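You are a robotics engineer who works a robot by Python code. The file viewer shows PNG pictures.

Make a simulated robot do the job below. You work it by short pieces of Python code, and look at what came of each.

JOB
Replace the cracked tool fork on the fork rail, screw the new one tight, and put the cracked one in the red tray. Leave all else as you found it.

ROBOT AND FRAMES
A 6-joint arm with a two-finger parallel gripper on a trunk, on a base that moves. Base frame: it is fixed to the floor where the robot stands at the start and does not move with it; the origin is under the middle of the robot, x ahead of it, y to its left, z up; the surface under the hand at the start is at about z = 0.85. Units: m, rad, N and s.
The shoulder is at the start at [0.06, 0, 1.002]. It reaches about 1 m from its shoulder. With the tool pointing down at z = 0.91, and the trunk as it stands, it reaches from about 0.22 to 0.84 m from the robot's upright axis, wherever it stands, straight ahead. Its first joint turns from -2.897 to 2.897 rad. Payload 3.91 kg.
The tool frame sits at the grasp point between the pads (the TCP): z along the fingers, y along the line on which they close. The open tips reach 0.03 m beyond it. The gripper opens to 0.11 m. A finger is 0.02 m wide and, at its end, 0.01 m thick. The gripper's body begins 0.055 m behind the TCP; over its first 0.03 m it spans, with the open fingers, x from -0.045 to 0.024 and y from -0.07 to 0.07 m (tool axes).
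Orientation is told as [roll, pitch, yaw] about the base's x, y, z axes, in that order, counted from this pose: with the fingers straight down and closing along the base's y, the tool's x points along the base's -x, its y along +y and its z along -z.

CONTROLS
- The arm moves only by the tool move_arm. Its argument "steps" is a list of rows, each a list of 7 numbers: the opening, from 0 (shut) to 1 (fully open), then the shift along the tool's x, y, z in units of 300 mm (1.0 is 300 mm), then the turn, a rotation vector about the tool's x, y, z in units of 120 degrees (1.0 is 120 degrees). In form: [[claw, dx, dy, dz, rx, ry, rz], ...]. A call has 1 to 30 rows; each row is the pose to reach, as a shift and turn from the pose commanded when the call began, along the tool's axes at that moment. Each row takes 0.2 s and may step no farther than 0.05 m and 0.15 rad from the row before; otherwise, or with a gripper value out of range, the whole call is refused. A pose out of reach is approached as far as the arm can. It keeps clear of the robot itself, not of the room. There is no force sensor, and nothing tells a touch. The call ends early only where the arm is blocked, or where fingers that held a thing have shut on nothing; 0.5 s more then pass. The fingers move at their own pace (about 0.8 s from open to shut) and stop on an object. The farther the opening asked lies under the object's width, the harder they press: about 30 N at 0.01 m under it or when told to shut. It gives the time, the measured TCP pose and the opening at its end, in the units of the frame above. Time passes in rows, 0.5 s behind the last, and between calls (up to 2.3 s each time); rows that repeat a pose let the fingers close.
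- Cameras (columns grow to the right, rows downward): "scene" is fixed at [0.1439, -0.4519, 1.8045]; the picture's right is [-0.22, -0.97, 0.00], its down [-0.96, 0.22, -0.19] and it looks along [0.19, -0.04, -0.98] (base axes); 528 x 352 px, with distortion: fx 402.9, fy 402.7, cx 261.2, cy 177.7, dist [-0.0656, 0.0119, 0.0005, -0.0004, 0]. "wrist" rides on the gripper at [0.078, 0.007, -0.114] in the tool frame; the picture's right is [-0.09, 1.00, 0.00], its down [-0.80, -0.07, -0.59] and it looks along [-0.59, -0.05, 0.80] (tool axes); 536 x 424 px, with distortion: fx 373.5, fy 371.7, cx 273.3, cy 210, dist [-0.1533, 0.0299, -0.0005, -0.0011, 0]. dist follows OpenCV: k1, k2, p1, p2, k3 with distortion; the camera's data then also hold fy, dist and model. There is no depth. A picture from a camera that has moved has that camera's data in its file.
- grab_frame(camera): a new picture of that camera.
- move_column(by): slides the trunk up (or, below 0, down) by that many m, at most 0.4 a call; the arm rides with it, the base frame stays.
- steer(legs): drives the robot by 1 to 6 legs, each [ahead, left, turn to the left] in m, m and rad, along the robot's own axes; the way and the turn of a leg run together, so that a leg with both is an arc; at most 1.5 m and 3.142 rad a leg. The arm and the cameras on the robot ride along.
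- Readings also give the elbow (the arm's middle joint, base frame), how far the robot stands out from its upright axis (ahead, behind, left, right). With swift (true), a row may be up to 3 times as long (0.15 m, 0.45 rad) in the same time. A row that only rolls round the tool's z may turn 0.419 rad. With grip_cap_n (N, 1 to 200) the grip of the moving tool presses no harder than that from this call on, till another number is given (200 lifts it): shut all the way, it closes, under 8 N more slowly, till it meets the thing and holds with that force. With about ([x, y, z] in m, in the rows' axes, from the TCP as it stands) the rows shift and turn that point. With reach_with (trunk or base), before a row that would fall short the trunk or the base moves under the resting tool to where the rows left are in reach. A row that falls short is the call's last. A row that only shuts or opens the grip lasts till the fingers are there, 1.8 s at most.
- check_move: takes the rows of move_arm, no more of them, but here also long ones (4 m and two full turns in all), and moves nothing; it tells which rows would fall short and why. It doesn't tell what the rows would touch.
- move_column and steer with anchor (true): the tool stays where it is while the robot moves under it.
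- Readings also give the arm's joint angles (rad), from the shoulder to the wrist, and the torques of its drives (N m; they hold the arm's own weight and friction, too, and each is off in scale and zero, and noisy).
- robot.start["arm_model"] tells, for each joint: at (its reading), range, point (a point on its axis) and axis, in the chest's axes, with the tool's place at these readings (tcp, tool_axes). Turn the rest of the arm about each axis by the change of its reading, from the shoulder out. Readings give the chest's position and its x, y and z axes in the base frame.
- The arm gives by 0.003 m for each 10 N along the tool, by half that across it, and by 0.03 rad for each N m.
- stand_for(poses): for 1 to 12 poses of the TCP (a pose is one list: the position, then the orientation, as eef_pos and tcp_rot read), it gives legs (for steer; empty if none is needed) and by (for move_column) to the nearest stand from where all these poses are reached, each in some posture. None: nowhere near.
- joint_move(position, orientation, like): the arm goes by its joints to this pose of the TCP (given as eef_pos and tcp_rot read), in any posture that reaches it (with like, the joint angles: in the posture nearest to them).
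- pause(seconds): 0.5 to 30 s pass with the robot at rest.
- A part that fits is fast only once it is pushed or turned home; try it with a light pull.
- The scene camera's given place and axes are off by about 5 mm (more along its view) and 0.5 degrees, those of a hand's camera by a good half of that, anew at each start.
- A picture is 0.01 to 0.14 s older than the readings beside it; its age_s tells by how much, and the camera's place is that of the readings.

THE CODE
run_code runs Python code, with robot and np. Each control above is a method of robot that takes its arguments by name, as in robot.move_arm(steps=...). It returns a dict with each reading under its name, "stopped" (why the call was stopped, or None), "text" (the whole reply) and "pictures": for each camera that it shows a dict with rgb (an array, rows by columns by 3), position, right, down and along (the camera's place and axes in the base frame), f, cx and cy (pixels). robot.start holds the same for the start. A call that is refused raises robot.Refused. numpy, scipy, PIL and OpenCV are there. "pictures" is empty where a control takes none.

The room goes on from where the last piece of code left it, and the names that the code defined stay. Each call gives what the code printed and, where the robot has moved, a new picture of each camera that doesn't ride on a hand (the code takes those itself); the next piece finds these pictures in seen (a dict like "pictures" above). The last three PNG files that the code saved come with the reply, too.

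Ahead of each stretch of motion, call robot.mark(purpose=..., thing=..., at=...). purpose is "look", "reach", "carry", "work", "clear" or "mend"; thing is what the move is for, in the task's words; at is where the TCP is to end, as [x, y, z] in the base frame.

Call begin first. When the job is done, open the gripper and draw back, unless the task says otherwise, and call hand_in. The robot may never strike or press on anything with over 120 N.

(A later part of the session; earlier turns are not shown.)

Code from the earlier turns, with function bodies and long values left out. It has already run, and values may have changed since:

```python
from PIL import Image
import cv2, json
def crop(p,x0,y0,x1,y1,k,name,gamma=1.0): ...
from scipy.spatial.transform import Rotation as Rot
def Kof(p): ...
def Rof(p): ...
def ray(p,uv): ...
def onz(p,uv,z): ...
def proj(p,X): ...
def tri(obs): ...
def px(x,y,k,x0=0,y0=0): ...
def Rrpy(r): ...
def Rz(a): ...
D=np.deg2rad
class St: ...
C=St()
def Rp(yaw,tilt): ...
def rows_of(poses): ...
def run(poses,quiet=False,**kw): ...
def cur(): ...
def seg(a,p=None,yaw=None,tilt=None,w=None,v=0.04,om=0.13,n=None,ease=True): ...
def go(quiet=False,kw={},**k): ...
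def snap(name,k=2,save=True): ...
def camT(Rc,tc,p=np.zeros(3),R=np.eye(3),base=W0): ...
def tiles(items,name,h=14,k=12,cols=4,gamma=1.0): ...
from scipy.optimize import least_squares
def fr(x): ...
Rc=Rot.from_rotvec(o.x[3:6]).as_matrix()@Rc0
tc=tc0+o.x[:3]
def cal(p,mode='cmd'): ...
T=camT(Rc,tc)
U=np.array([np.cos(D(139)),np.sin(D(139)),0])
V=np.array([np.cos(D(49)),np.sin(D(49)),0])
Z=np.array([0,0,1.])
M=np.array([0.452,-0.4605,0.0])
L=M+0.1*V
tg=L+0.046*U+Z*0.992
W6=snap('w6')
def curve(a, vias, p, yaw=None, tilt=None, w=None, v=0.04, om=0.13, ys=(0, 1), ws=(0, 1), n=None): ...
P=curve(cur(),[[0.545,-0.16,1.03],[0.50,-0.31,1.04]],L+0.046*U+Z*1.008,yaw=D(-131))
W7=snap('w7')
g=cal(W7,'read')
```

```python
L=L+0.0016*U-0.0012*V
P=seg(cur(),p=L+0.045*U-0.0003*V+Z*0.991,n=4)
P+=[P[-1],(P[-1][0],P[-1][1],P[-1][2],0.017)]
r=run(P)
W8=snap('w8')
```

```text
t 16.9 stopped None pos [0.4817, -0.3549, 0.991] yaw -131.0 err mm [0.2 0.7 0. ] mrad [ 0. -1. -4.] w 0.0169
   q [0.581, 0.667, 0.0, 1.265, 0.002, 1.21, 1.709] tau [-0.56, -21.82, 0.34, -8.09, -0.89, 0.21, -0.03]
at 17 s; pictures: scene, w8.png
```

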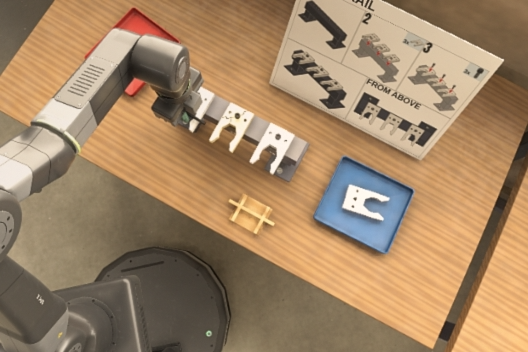

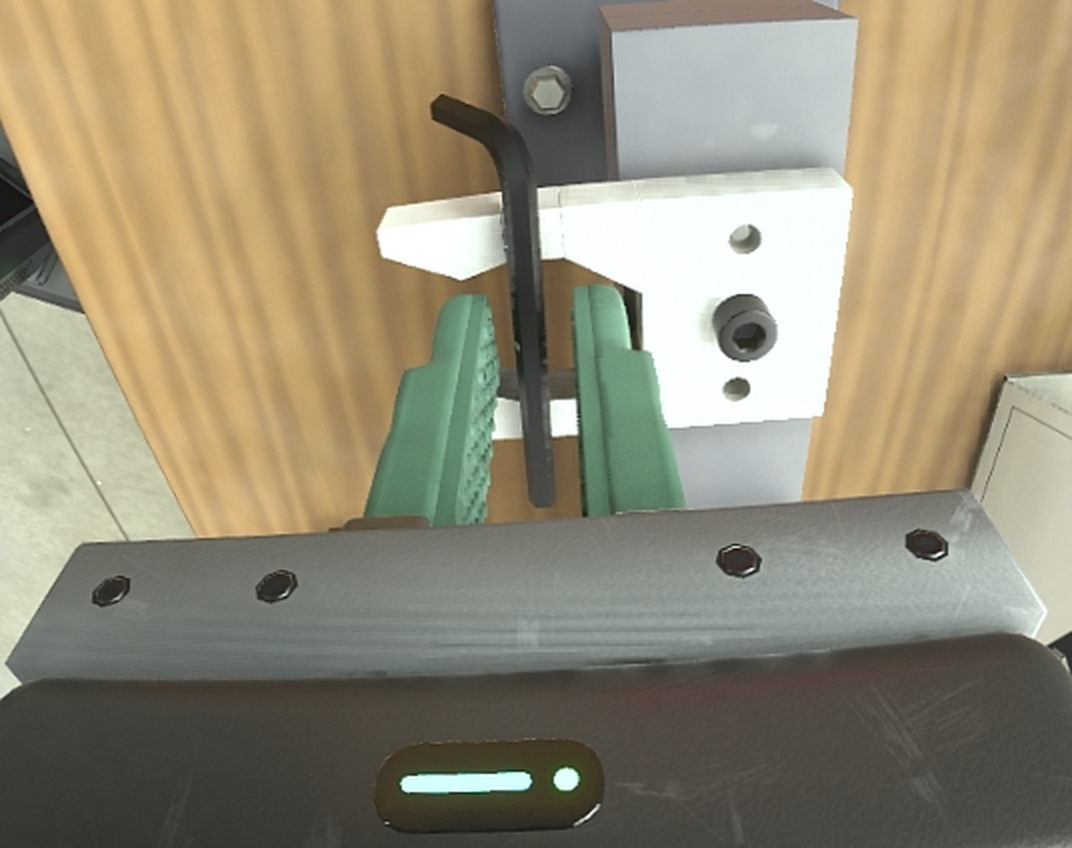

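```python
W9=snap('w9',save=False)
print(np.abs(W9['rgb'].astype(int)-W8['rgb']).max(2)[30:130,200:290].max())
from scipy.ndimage import map_coordinates, gaussian_filter
# key model: frame origin where the two centre lines meet; long arm along -x, short arm along +z, plane normal y
KL,KS,KR,KA=0.090,0.032,0.009,0.006
def key_mesh(KL=KL,KS=KS,KR=KR):
    cs=[(np.array([-KL,0,0]),np.array([0,0,-1.]))]
    for t in np.linspace(0,np.pi/2,9):
        n=np.array([np.sin(t),0,-np.cos(t)]);cs.append((np.array([-KR,0,KR])+KR*n,n))
    cs.append((np.array([0,0,KS]),np.array([1.,0,0])))
    Rr=KA/np.sqrt(3)
    return np.array([[c+Rr*(np.cos(a)*n+np.sin(a)*np.array([0,1.,0])) for a in D(60)*np.arange(6)] for c,n in cs])
def overlay(p,polys,box,k,name,gamma=0.7,col=(255,0,0)):
    x0,y0,x1,y1=box
    a=(255*(p['rgb'][y0:y1,x0:x1]/255.)**gamma).astype(np.uint8);a=cv2.resize(a,None,fx=k,fy=k,interpolation=cv2.INTER_CUBIC)
    for P_ in polys:
        P_=np.array(P_)
        if len(P_)>1: P_=np.concatenate([np.linspace(P_[i],P_[i+1],6) for i in range(len(P_)-1)])
        uv=((proj(p,P_)-[x0,y0]+.5)*k-.5)
        cv2.polylines(a,[np.round(uv*16).astype(np.int32)],False,col,1,cv2.LINE_AA,4)
    Image.fromarray(a).save(name)
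def key_polys(R,t,**k):
    m=key_mesh(**k)@R.T+t
    return [m[:,i] for i in range(6)]+[np.vstack([m[j],m[j][:1]]) for j in (0,-1)]
def Tof(p): return camT(Rc,tc,base=p)
overlay(Tof(W6),key_polys(Rot.from_euler('x',D(90)).as_matrix(),[0.0442,0,0.0275]),(160,40,300,260),5,'a.png')
overlay(Tof(W9),key_polys(Rot.from_euler('x',D(30)).as_matrix(),[0.0442,-0.001,0.0275]),(160,40,300,260),5,'b.png')
```

```text
188
at 19 s; pictures: a.png, b.png
```

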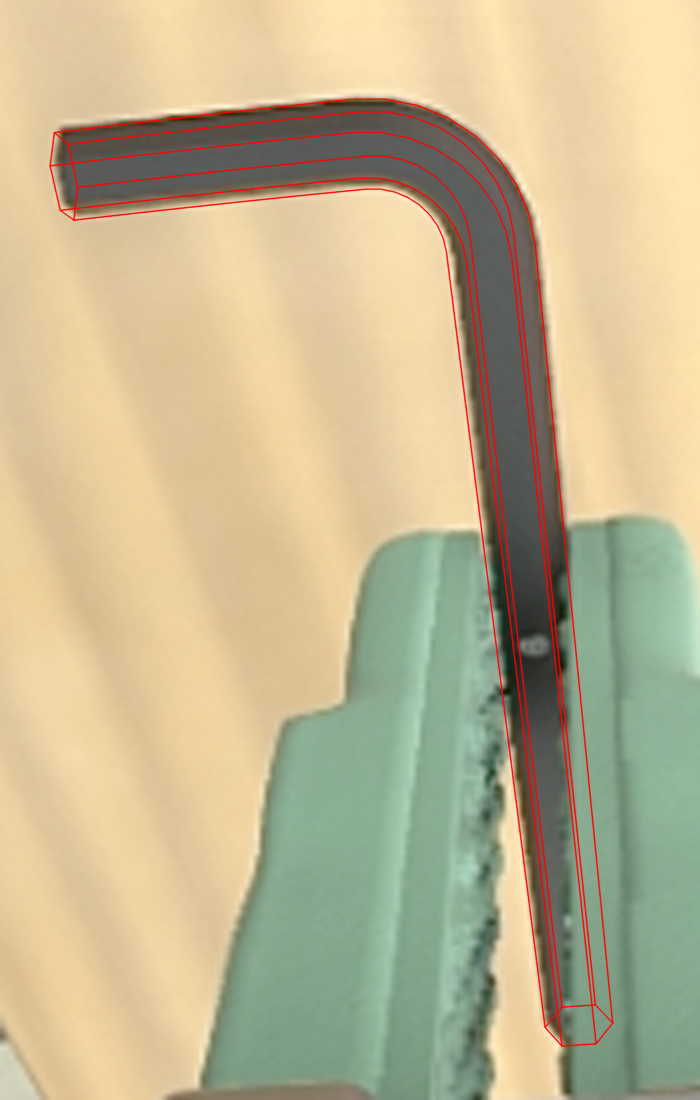

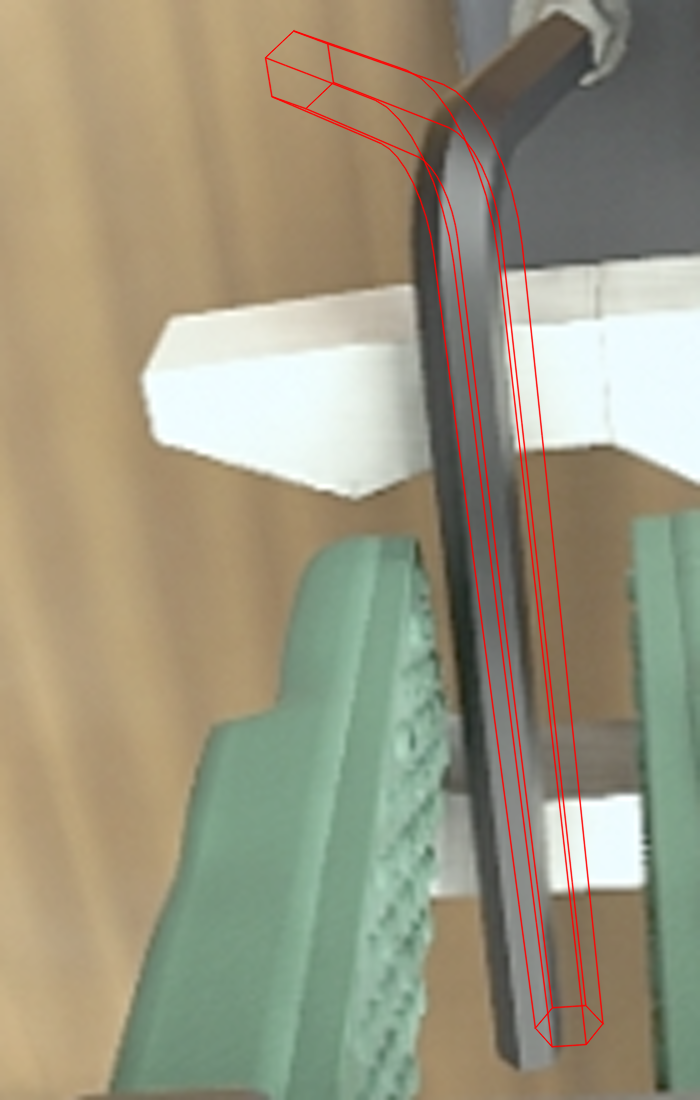

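```python
W10=snap('w10',save=False)
crop(W10,160,30,330,260,4,'a.png',0.7)
```

```text
at 22 s; pictures: a.png
```

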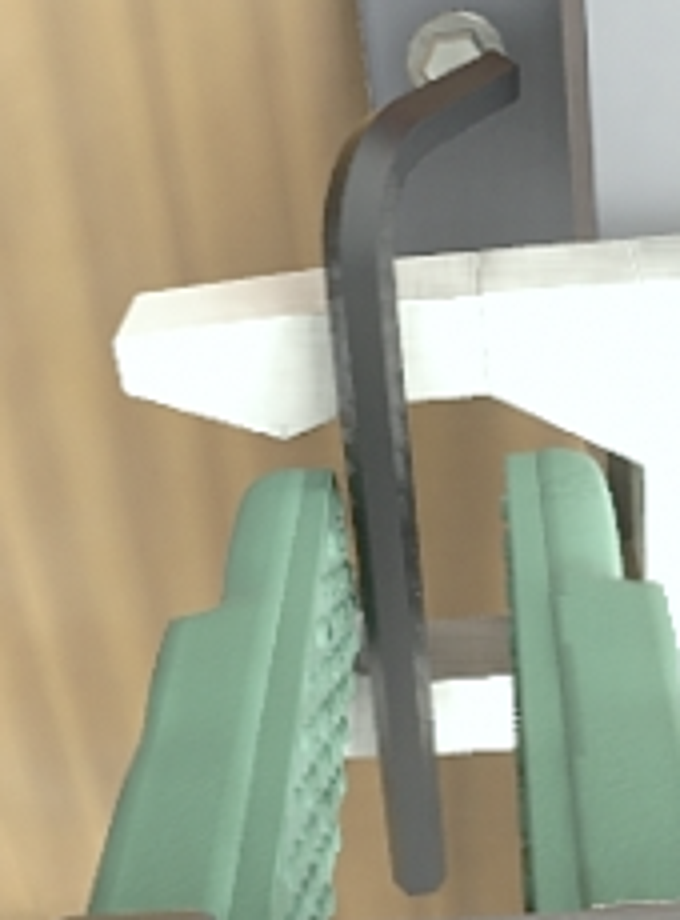

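```python
fr_=[]
for i in range(8):
    p=robot.grab_frame(camera='wrist')['pictures']['wrist'];fr_.append(p['rgb'][30:130,200:300])
    if i<7: r=robot.pause(seconds=0.5)
print(r['t'])
a=np.vstack([np.hstack(fr_[:4]),np.hstack(fr_[4:])]);Image.fromarray(cv2.resize(a,None,fx=3,fy=3,interpolation=cv2.INTER_CUBIC)).save('a.png')
```

```text
27.9
at 28 s; pictures: scene, a.png
```

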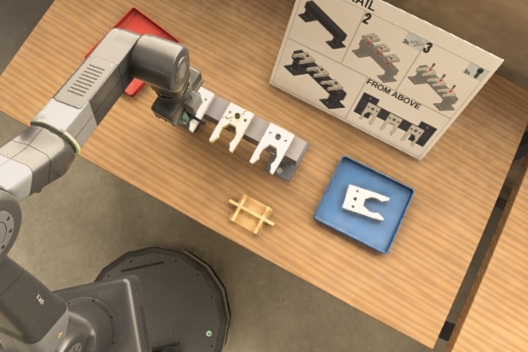

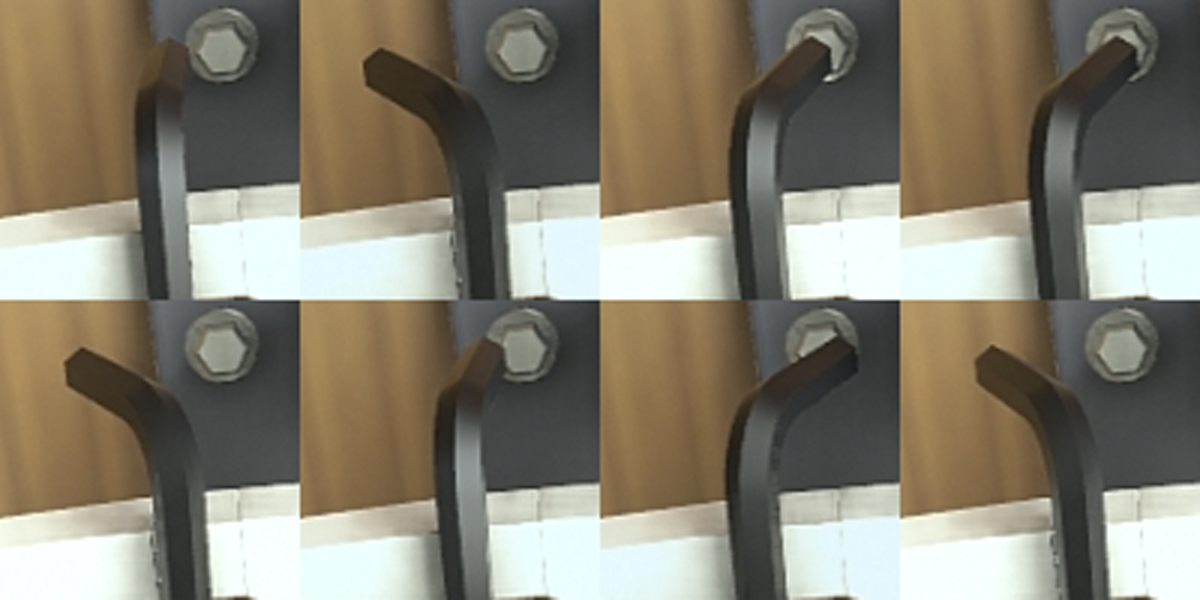

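```python
def row_center(img,v,u0,u1,thr=None):
    g=img[v,u0:u1,0].astype(float);thr=thr or 125
    idx=np.where(g<thr)[0];a,b=idx[0],idx[-1]
    la=a-(thr-g[a])/(g[a-1]-g[a]);lb=b+(thr-g[b])/(g[b+1]-g[b]);return u0+(la+lb)/2,lb-la
for p in (W8,W10):
    for v,u0,u1,th in ((112,240,278,170),(208,251,286,170)):
        c_,w_=row_center(p['rgb'],v,u0,u1,th);print(onz(T,(c_,v),0.0272),w_)
g=cal(W8,'read')
for n,uv in dict(h1=(744.5,238.5),h2=(736.5,389),c1=(851,189),c2=(823,415),t1=(377,231),k=(463,279)).items():
    X=onz(g,px(*uv,2),0.961)-L;print(n,np.round([X@U*1e3,X@V*1e3],1),onz(T,px(*uv,2),0.030))
```

```text
[ 0.0258 -0.0004  0.0272] 19.942934782608695
[-0.0221 -0.002   0.0272] 15.554384017758046
[ 0.0261 -0.0042  0.0272] 19.73032714412025
[-0.0218 -0.0056  0.0272] 16.973243243243243
h1 [ 0.2 18.1] [0.018  0.0459 0.03  ]
h2 [ -0.1 -19.9] [-0.0203  0.0463  0.03  ]
c1 [-21.4  27.7] [0.0276 0.0676 0.03  ]
c2 [-22.2 -29.6] [-0.0299  0.0685  0.03  ]
t1 [75.8 26.5] [ 0.0262 -0.0299  0.03  ]
k [59.8 13.8] [ 0.0135 -0.0138  0.03  ]
at 28 s; pictures: none, as the robot has not moved
```

```python
tg=C.p+0.0031*U-0.0008*V-0.006*Z
robot.mark(purpose='reach',thing='hex key',at=list(tg))
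P=seg(cur(),p=tg,yaw=C.yaw-D(1.6),n=3)
P+=[P[-1],(P[-1][0],P[-1][1],P[-1][2],0.0)]
r=run(P,grip_cap_n=3)
W11=snap('w11')
```

```text
t 30.3 stopped None pos [0.479, -0.3525, 0.9854] yaw -132.6 err mm [0.4 1.7 0.4] mrad [-2.  1.  2.] w 0.0055
   q [0.579, 0.665, 0.0, 1.286, -0.002, 1.189, 1.735] tau [-1.0, -20.51, 0.07, -7.85, -0.89, 0.27, 0.0]
at 30 s; pictures: scene, w11.png
```

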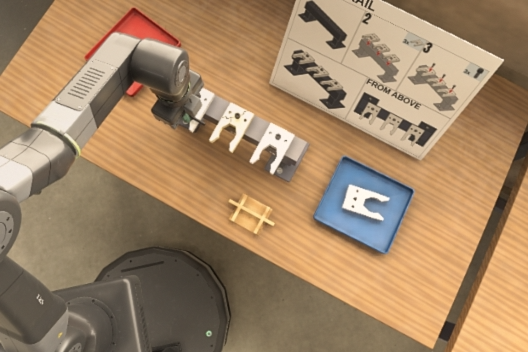

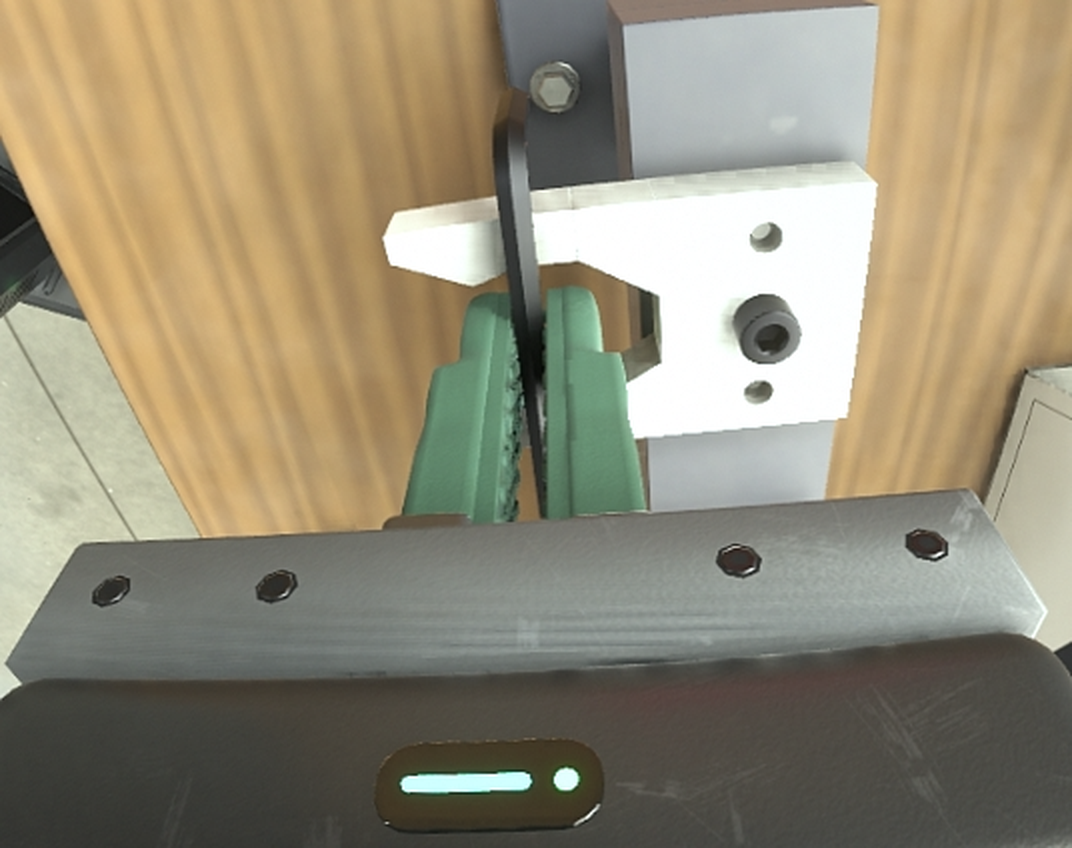

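```python
M=L-0.1*V
KT=np.array([0.0442,0,0.0525])
def tcp_for(tip,yaw,tilt=np.zeros(3),KT_=None): return np.array(tip)-Rp(yaw,tilt)@(KT if KT_ is None else KT_)
PARK=cur()
tg=tcp_for(M+0.013*U+Z*0.977,D(-131))
robot.mark(purpose='carry',thing='hex key',at=list(tcp_for(M+Z*0.965,D(-131))))
P=[cur()]+curve(cur(),[C.p+0.06*Z,C.p+0.065*Z-0.01*V,tg+0.015*Z+0.03*V],tg,yaw=D(-131),v=0.03)
for p in P: 
    t_=p[0]+Rp(p[1],p[2])@KT-L;print(np.round([t_@U,t_@V,t_[2]],4))
r=run(P,grip_cap_n=200)
W12=snap('w12')
```

```text
[0.0469 0.0431 0.9325]
[0.0469 0.0428 0.9462]
[0.0457 0.0365 0.9724]
[0.04   0.015  0.9871]
[ 0.0328 -0.011   0.9904]
[ 0.0256 -0.0374  0.9897]
[ 0.019  -0.0637  0.9866]
[ 0.0138 -0.0898  0.9809]
[ 0.013 -0.1    0.977]
t 32.6 stopped None pos [0.4105, -0.4838, 1.0285] yaw -131.0 err mm [-0.7  1.4 -1. ] mrad [ 1.  2. -2.] w 0.0055
   q [0.833, 0.73, 0.0, 1.042, -0.002, 1.372, 1.454] tau [-0.44, -23.85, 0.15, -8.37, -1.0, 0.15, 0.11]
at 33 s; pictures: scene, w12.png
```

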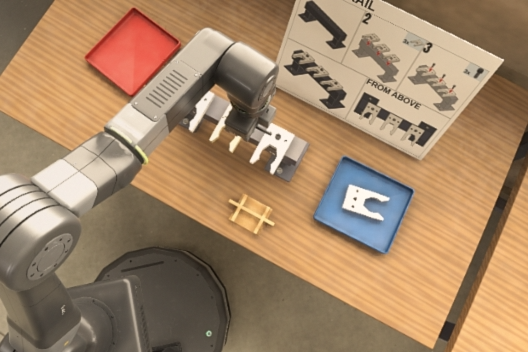

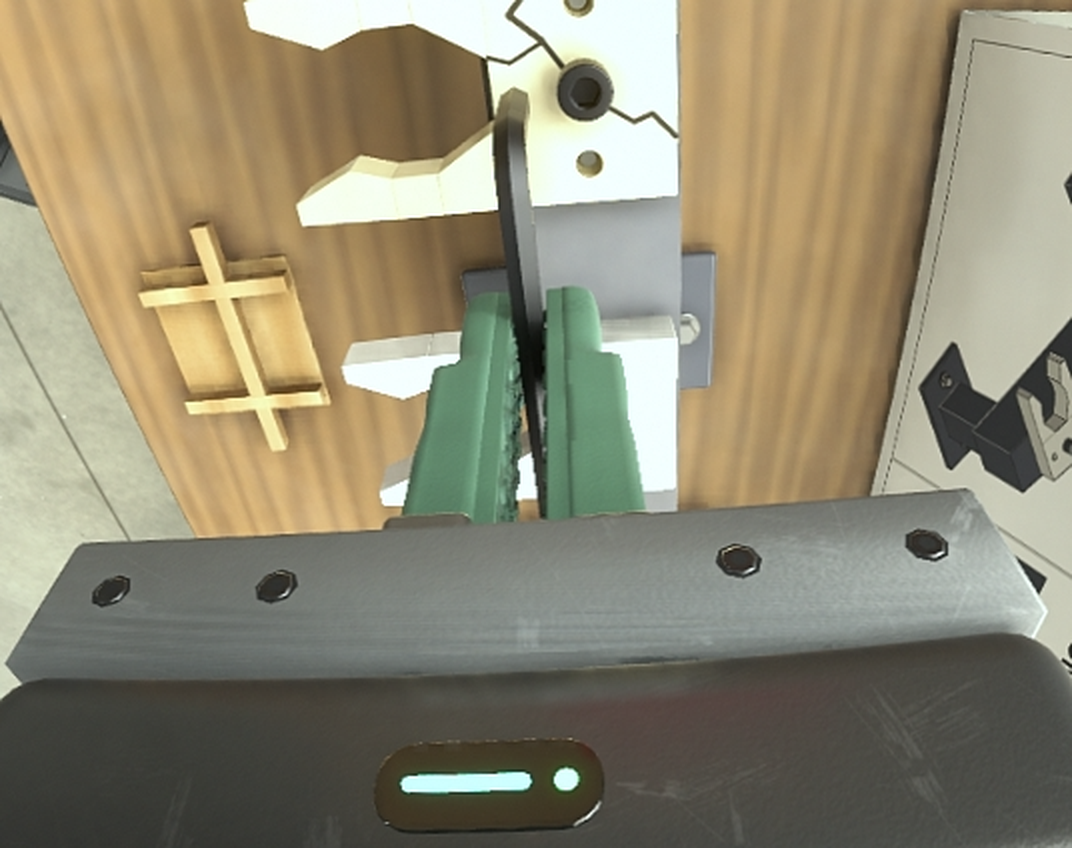

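```python
def snapN(name,n=8,save=True):
    p=snap(name,save=False);acc=p['rgb'].astype(float)
    for i in range(n-1): acc+=robot.grab_frame(camera='wrist')['pictures']['wrist']['rgb']
    p['img']=acc/n;p['rgb']=np.clip(np.round(acc/n),0,255).astype(np.uint8)
    if save: Image.fromarray(p['rgb']).resize((1072,848),Image.LANCZOS).save(name+'.png')
    return p
o_=W12;W12=snapN('w12',save=False);print(np.std(o_['rgb']-W12['img']))
def rectify(p,cam,c,ex,ey,half=0.009,n=540,lo=None,hi=None):
    s_=np.linspace(-half,half,n);X,Y=np.meshgrid(s_,-s_)
    P_=np.array(c)+X.reshape(-1,1)*np.array(ex)+Y.reshape(-1,1)*np.array(ey)
    Xc=(P_-cam['position'])@Rof(cam);x=Xc[:,0]/Xc[:,2];y=Xc[:,1]/Xc[:,2];r2=x*x+y*y;k1,k2,p1,p2,k3=cam['dist']
    f_=1+k1*r2+k2*r2*r2;u=cam['f']*(x*f_+2*p1*x*y+p2*(r2+2*x*x))+cam['cx'];v=cam['fy']*(y*f_+p1*(r2+2*y*y)+2*p2*x*y)+cam['cy']
    a=cv2.remap(p.get('img',p['rgb']).astype(np.float32),u.reshape(n,n).astype(np.float32),v.reshape(n,n).astype(np.float32),cv2.INTER_CUBIC)
    if lo is not None: a=(a-lo)/(hi-lo)*255
    return np.clip(a,0,255).astype(np.uint8)
for z in (0.066,0.067,0.068,0.069):
    print(z,onz(T,px(589,163,2),z),onz(T,px(676,196,2),z),onz(T,px(302,225,2),z),onz(T,px(585.5,93,2),z-0.008))
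hc=onz(T,px(585.5,93,2),0.060)
Image.fromarray(rectify(W12,T,hc,[0,1,0],[1,0,0],n=900,lo=10,hi=120)).save('a.png')
overlay(Tof(W12),key_polys(np.eye(3),[0.0445,0,0.021],KS=0.0315),(230,20,320,120),10,'b.png')
crop(W12,230,20,320,120,10,'c.png',0.7)
```

```text
1.0601780122945095
0.066 [0.0252 0.0155 0.066 ] [0.0151 0.0368 0.066 ] [ 0.0163 -0.059   0.066 ] [0.0438 0.0155 0.058 ]
0.067 [0.0249 0.0156 0.067 ] [0.0147 0.037  0.067 ] [ 0.016  -0.0594  0.067 ] [0.0436 0.0155 0.059 ]
0.068 [0.0246 0.0156 0.068 ] [0.0143 0.0371 0.068 ] [ 0.0156 -0.0598  0.068 ] [0.0434 0.0156 0.06  ]
0.069 [0.0242 0.0156 0.069 ] [0.014  0.0373 0.069 ] [ 0.0152 -0.0602  0.069 ] [0.0431 0.0156 0.061 ]
at 33 s; pictures: a.png, b.png, c.png
```

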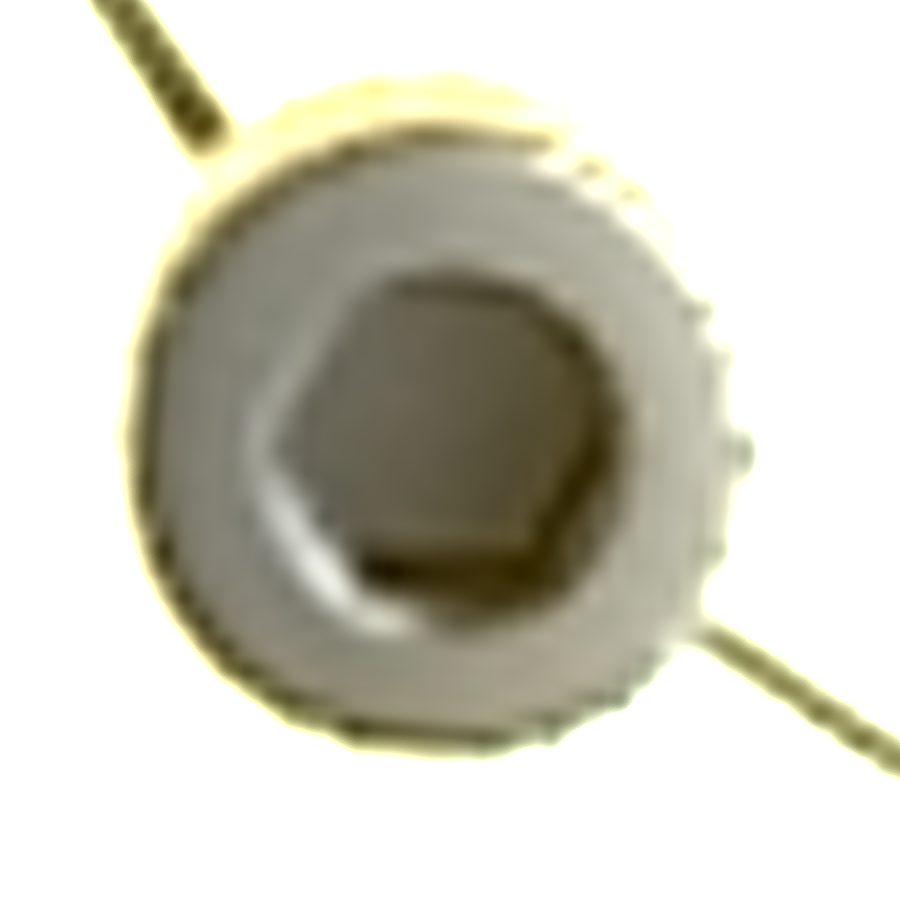

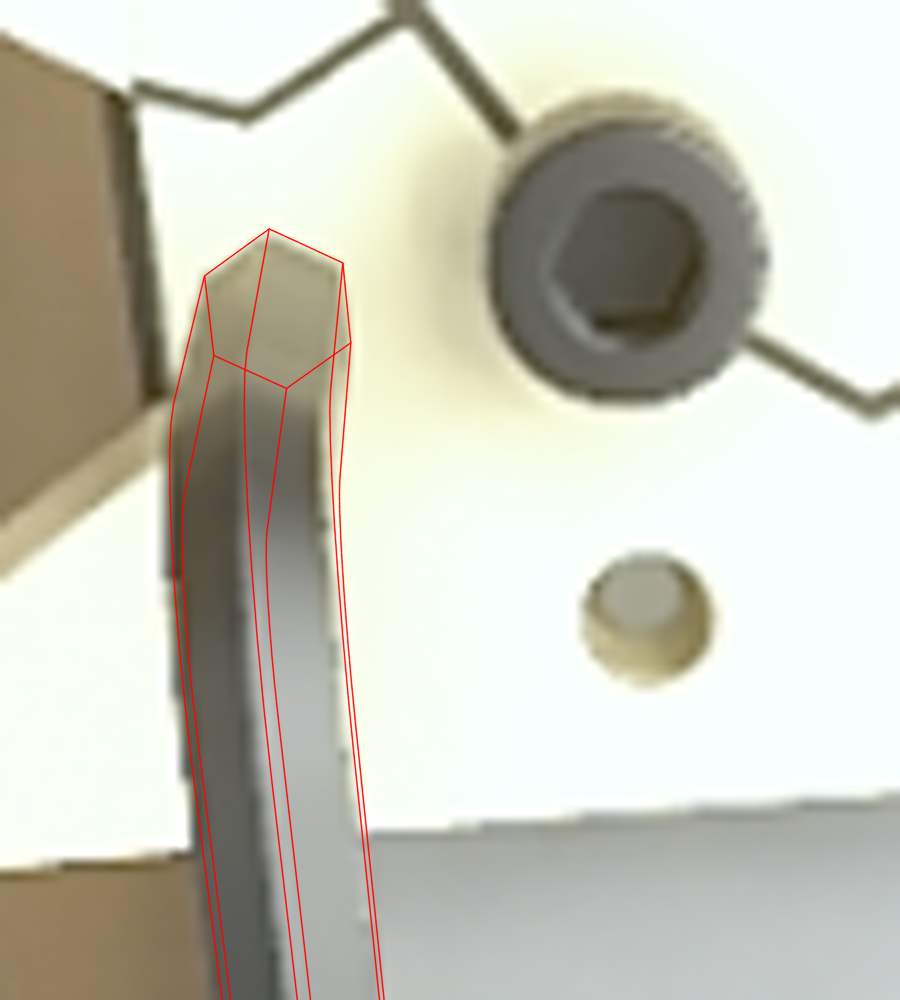

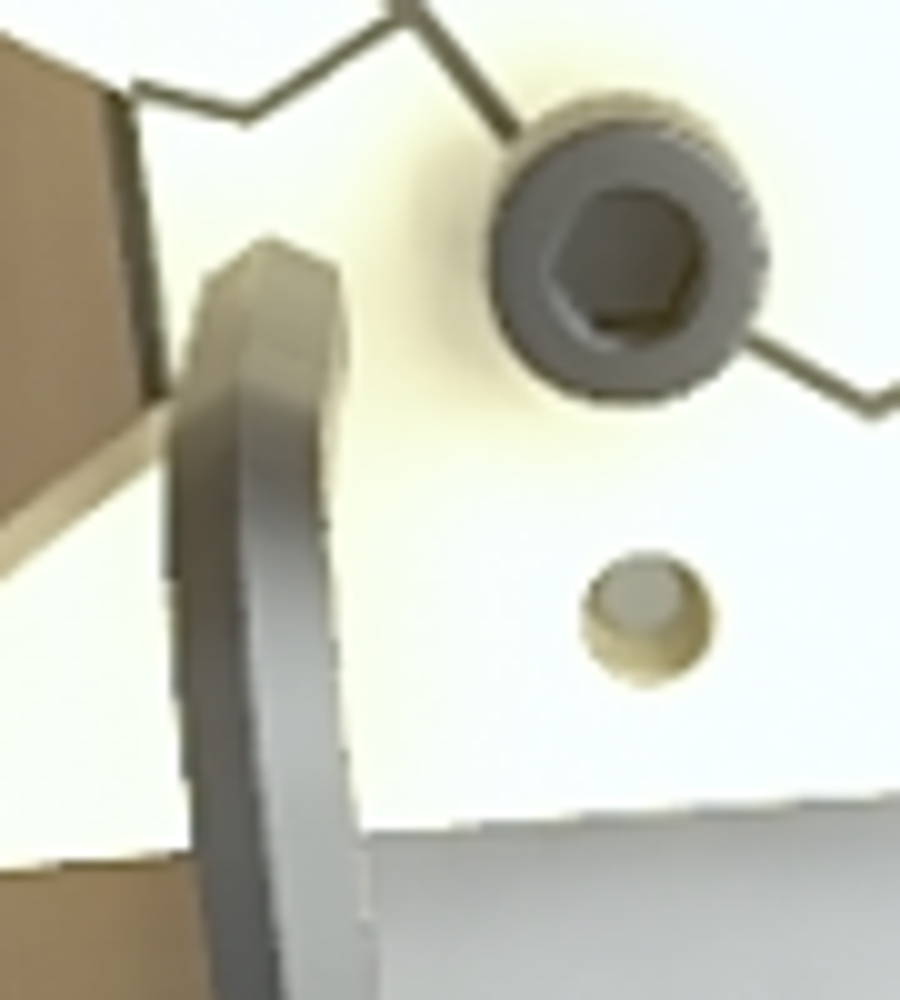

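```python
KT=np.array([0.0442,-0.0001,0.0525])
def Rcur(): return Rp(C.yaw,C.tilt)
SK=C.p+Rcur()@np.array([0.0434,0.0154,0.060]);print(SK)
r=go(p=tcp_for(SK+0.002*Z,D(-159.5)),yaw=D(-159.5))
W13=snapN('w13',save=False)
def circ(c,r_,ex=(1,0,0),ey=(0,1,0),n=25):
    t=np.linspace(0,2*np.pi,n)[:,None];return np.array(c)+r_*(np.cos(t)*np.array(ex)+np.sin(t)*np.array(ey))
overlay(Tof(W13),key_polys(np.eye(3),[0.0442,-0.0001,0.021],KS=0.0315)[-1:]+[circ(KT+[0,0,0.002],0.0063)],(215,15,305,115),10,'b.png')
Image.fromarray(W13['rgb']).resize((1072,848),Image.LANCZOS).save('a.png')
```

```text
[ 0.4513 -0.4625  0.9695]
t 33.9 stopped None pos [0.4094, -0.4777, 1.024] yaw -159.5 err mm [-0.5  0.4  0. ] mrad [ 4.  1. -2.] w 0.0055
   q [0.829, 0.721, 0.0, 1.073, 0.002, 1.349, 1.957] tau [-0.86, -23.97, 0.04, -8.15, -0.98, 0.18, -0.04]
at 34 s; pictures: scene, b.png, a.png
```

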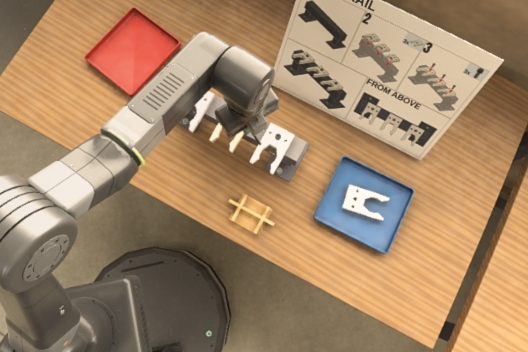

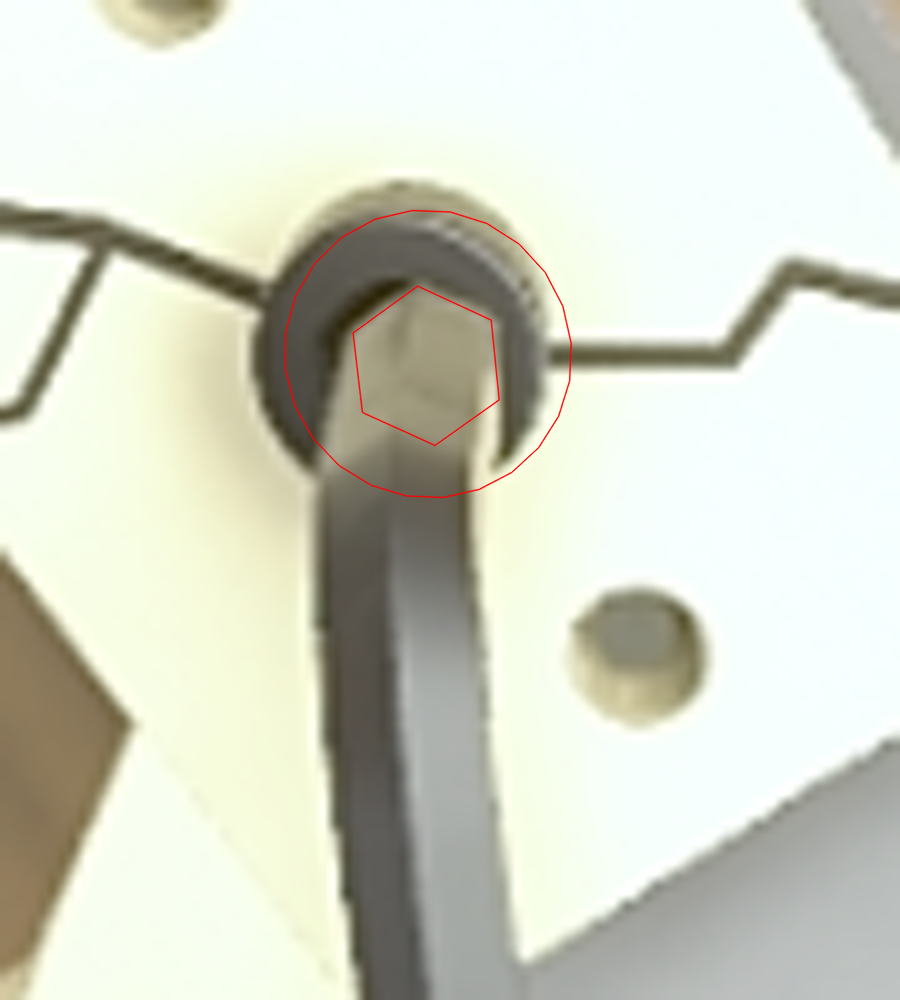

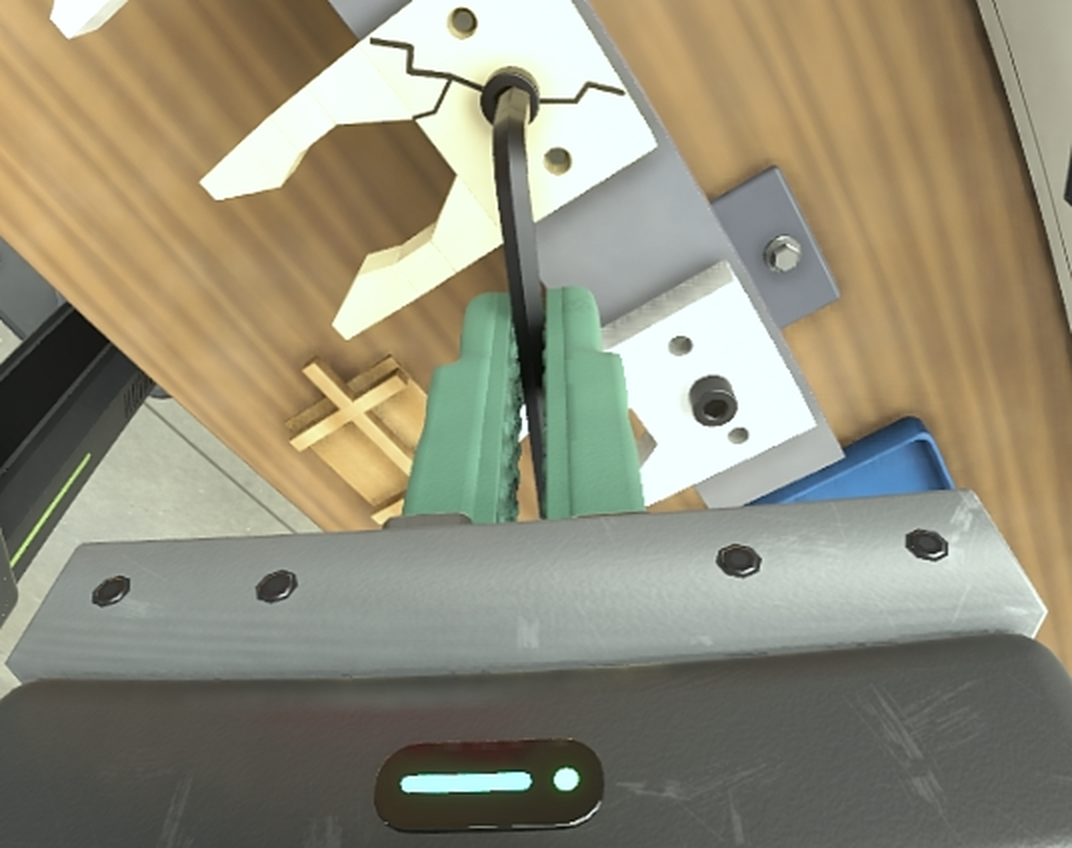

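```python
def hole_fit(p,uv,z,r0=0.0032,ch=2,thr=None,sector=None):
    # edge points of a dark hole in a bright face, circle fitted on the plane z (tool frame)
    img=p.get('img',p['rgb'].astype(float))[:,:,ch];c=onz(T,uv,z)
    for it in range(3):
        pts=[]
        for a in (np.linspace(0,2*np.pi,36,endpoint=False) if sector is None else D(np.array(sector))):
            rr=np.linspace(r0+0.0016,r0-0.0016,49);P_=c+rr[:,None]*np.array([np.cos(a),np.sin(a),0]);q=proj(T,P_)
            if q[:,1].min()<0.5: continue
            g=map_coordinates(img,[q[:,1],q[:,0]],order=1);th=thr or (g[:4].mean()-35)
            if g[0]<200: continue
            i=np.argmax(g<th)
            if i>0: pts.append(P_[i-1]+(P_[i]-P_[i-1])*(g[i-1]-th)/(g[i-1]-g[i]))
        pts=np.array(pts)
        o=least_squares(lambda x:(np.linalg.norm(pts[:,:2]-x[:2],axis=1)-x[2])*1e4,[c[0],c[1],r0],loss='soft_l1',x_scale=1e-3)
        c=np.array([o.x[0],o.x[1],z])
    return c,o.x[2]
def fork_fit(p,uv1,uv2,z,pr=True):
    (a,ra),(b,rb)=hole_fit(p,uv1,z),hole_fit(p,uv2,z)
    k=0.038/np.linalg.norm(a-b);a2=tc+(a-tc)*k;b2=tc+(b-tc)*k
    ang=np.rad2deg(np.arctan2((a-b)[1],(a-b)[0]))
    if pr: print('at z given',np.round((a+b)/2*1e3,2),'by scale',np.round((a2+b2)/2*1e3,2),'r',np.round([ra*1e3,rb*1e3],2),'ang %.2f'%ang)
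    return (a+b)/2,(a2+b2)/2,ang
fork_fit(W13,px(463,22,2),px(557,160,2),0.0625)
fork_fit(W11,px(766,236,2),px(758,391,2),0.0245)
fork_fit(W8,px(744.5,238.5,2),px(736.5,389,2),0.030)
fork_fit(W7,px(724,209.5,2),px(719,351,2),0.047)
```

```text
at z given [44.05 -1.18 62.5 ] by scale [44.02 -1.19 62.67] r [3.57 3.57] ang -28.92
at z given [ 1.34 49.51 24.5 ] by scale [ 1.13 49.61 24.86] r [3.39 3.48] ang -1.65
at z given [-1.19 46.16 30.  ] by scale [-1.29 46.21 30.18] r [3.43 3.53] ang -0.22
at z given [-0.97 45.1  47.  ] by scale [-1.49 45.33 48.04] r [3.46 3.48] ang -0.32
at 34 s; pictures: none, as the robot has not moved
```

```python
def rel(d): return C.p+Rcur()@(np.array(d,float)*1e-3)
r=go(p=rel([-0.15,-1.1,1.0]),n=2)
W14=snapN('w14',n=3,save=False)
fork_fit(W14,px(468,23,2),px(562,161,2),0.0617)
overlay(Tof(W14),key_polys(np.eye(3),[0.0442,-0.0001,0.021],KS=0.0315)[-1:]+[circ(KT+[0,0,0.001],0.0063)],(215,15,305,115),10,'b.png')
```

```text
t 34.8 stopped None pos [0.409, -0.4753, 1.024] yaw -159.5 err mm [-0.4  1.8  1. ] mrad [ 4.  1. -0.] w 0.0055
   q [0.827, 0.717, 0.0, 1.079, 0.002, 1.344, 1.955] tau [-0.92, -22.85, -0.29, -8.19, -0.88, 0.34, -0.12]
at z given [44.32  0.9  61.7 ] by scale [44.19  0.87 62.31] r [3.56 3.56] ang -28.67
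at 35 s; pictures: scene, b.png
```

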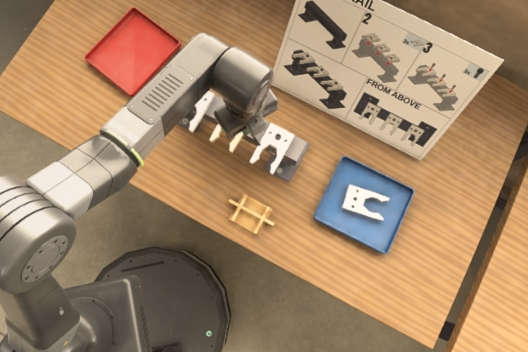

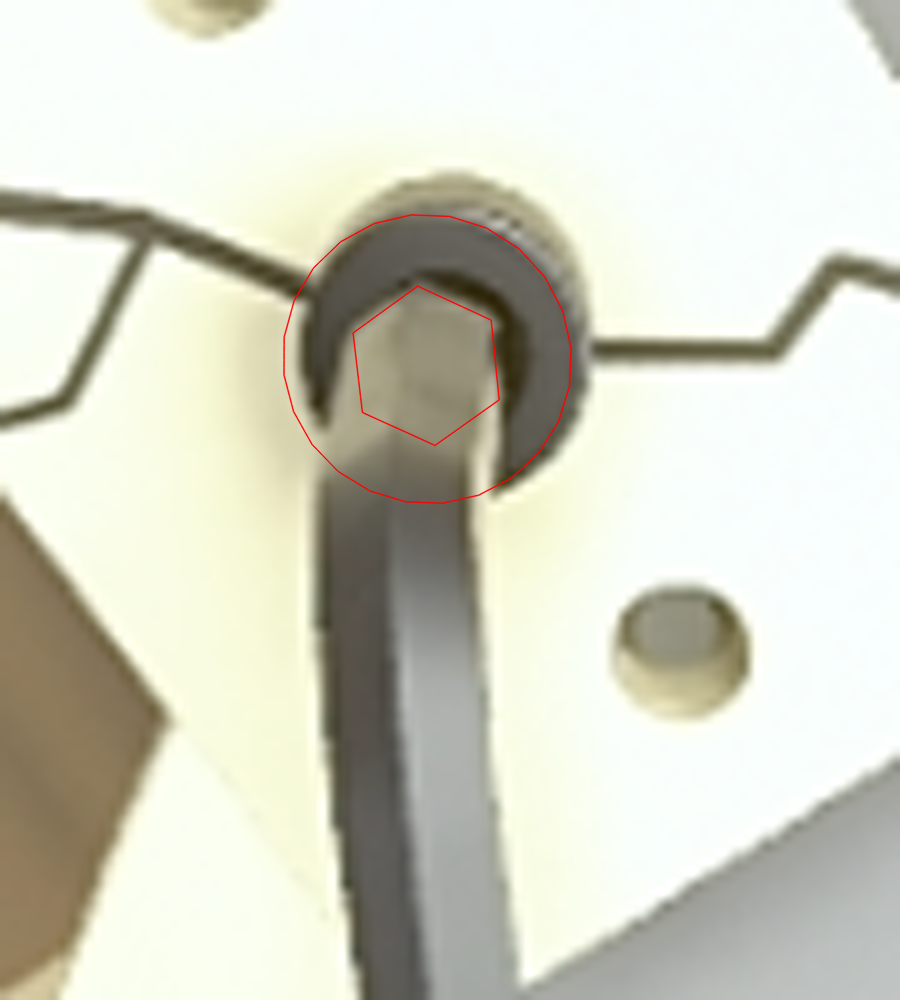

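```python
r=go(p=rel([0,0.9,1.0]),n=2)
W15=snapN('w15',n=3,save=False)
fork_fit(W15,px(468,23,2),px(562,161,2),0.0613)
overlay(Tof(W15),key_polys(np.eye(3),[0.0442,-0.0001,0.021],KS=0.0315)[-1:]+[circ(KT+[0,0,0.0005],0.0063)],(215,15,305,115),10,'b.png')
```

```text
t 35.4 stopped None pos [0.4086, -0.4776, 1.0223] yaw -159.5 err mm [-1.1  0.4  0.3] mrad [2. 1. 1.] w 0.0055
   q [0.829, 0.721, 0.0, 1.079, 0.002, 1.344, 1.953] tau [-0.33, -22.67, -0.07, -8.61, -0.9, 0.3, -0.02]
at z given [44.45 -0.13 61.3 ] by scale [44.47 -0.13 61.2 ] r [3.61 3.59] ang -28.75
at 35 s; pictures: scene, b.png
```

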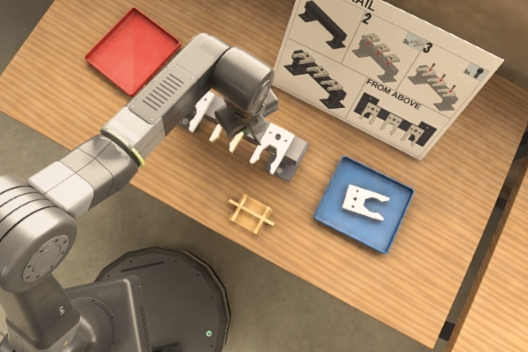

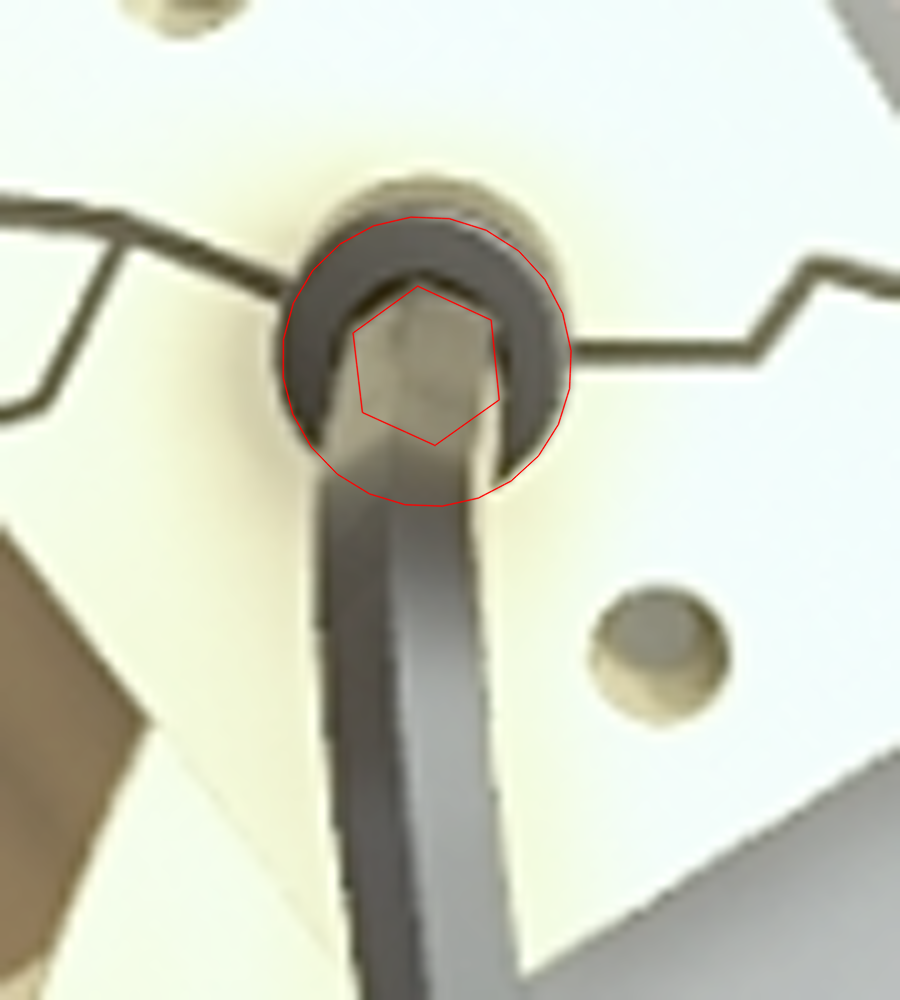

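```python
r=go(p=rel([0.3,0,3.2]),n=4)
W16=snapN('w16',n=3,save=False)
fork_fit(W16,px(466,25,2),px(560,165,2),0.058)
def keyview(p,name='b.png',dz=0):
    overlay(Tof(p),key_polys(np.eye(3),KT-[0,0,0.0315],KS=0.0315)+[circ(KT+[0,0,dz],0.0063)],(205,5,315,155),7,name)
keyview(W16,dz=-0.0025)
```

```text
t 36.5 stopped None pos [0.4099, -0.4764, 1.0203] yaw -159.5 err mm [-0.1  1.5  1.5] mrad [ 3. -1.  1.] w 0.0055
   q [0.829, 0.723, 0.0, 1.079, 0.003, 1.339, 1.953] tau [-0.56, -22.12, 0.08, -7.52, -0.74, 0.11, -0.01]
at z given [44.02 -0.6  58.  ] by scale [43.73 -0.69 59.35] r [3.55 3.58] ang -28.73
at 36 s; pictures: scene, b.png
```

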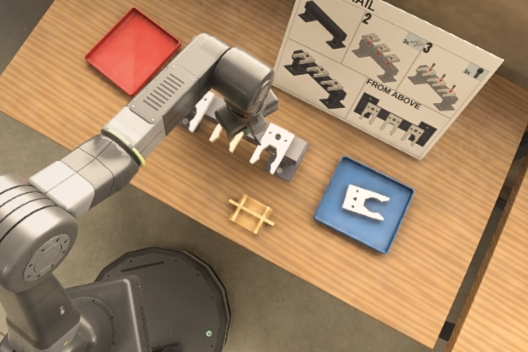

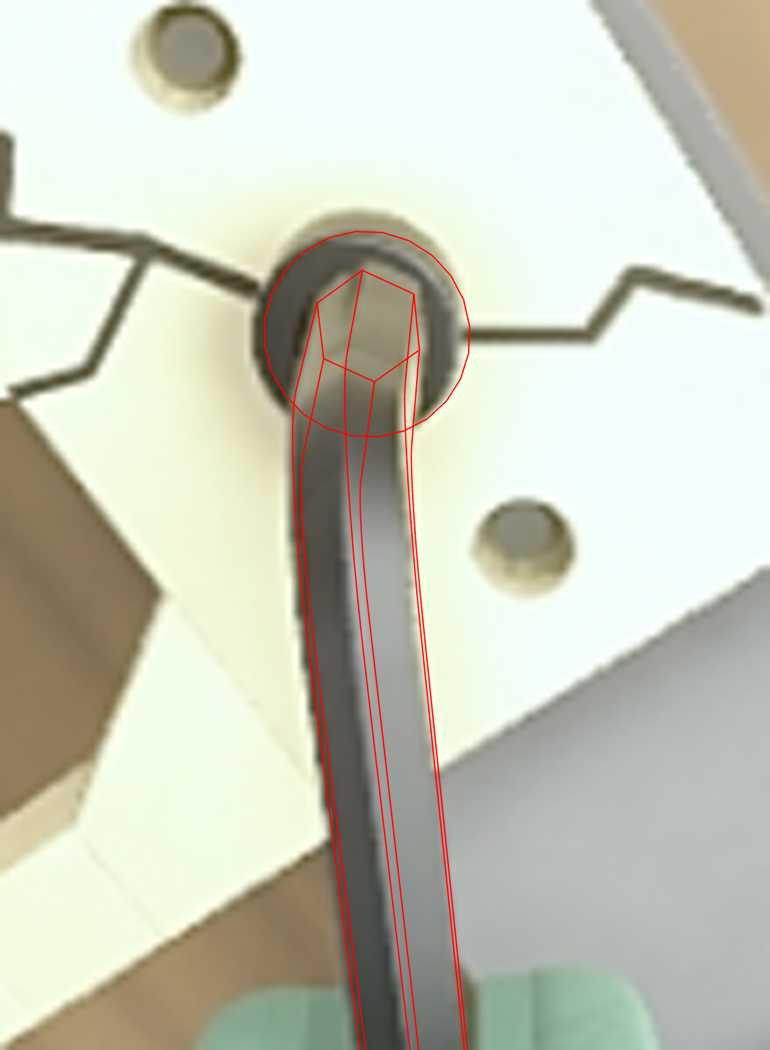

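```python
r=go(p=rel([-0.3,-0.8,0.2]),n=2)
W17=snapN('w17',n=3,save=False)
fork_fit(W17,px(466,25,2),px(560,165,2),0.058)
def strip(ps,box=(230,20,285,90),k=8,name='a.png',gamma=0.7):
    x0,y0,x1,y1=box
    a=np.hstack([cv2.resize((255*(p['rgb'][y0:y1,x0:x1]/255.)**gamma).astype(np.uint8),None,fx=k,fy=k,interpolation=cv2.INTER_CUBIC) for p in ps]);Image.fromarray(a).save(name)
strip([W15,W16,W17])
```

```text
t 36.9 stopped None pos [0.4088, -0.4772, 1.0195] yaw -159.5 err mm [-0.6  0.   0.9] mrad [ 3. -1. -0.] w 0.0055
   q [0.829, 0.723, 0.0, 1.082, 0.003, 1.337, 1.953] tau [-1.49, -23.21, -0.28, -7.91, -0.78, 0.24, 0.11]
at z given [43.85 -0.32 58.  ] by scale [43.83 -0.32 58.07] r [3.55 3.55] ang -28.72
at 37 s; pictures: scene, a.png
```

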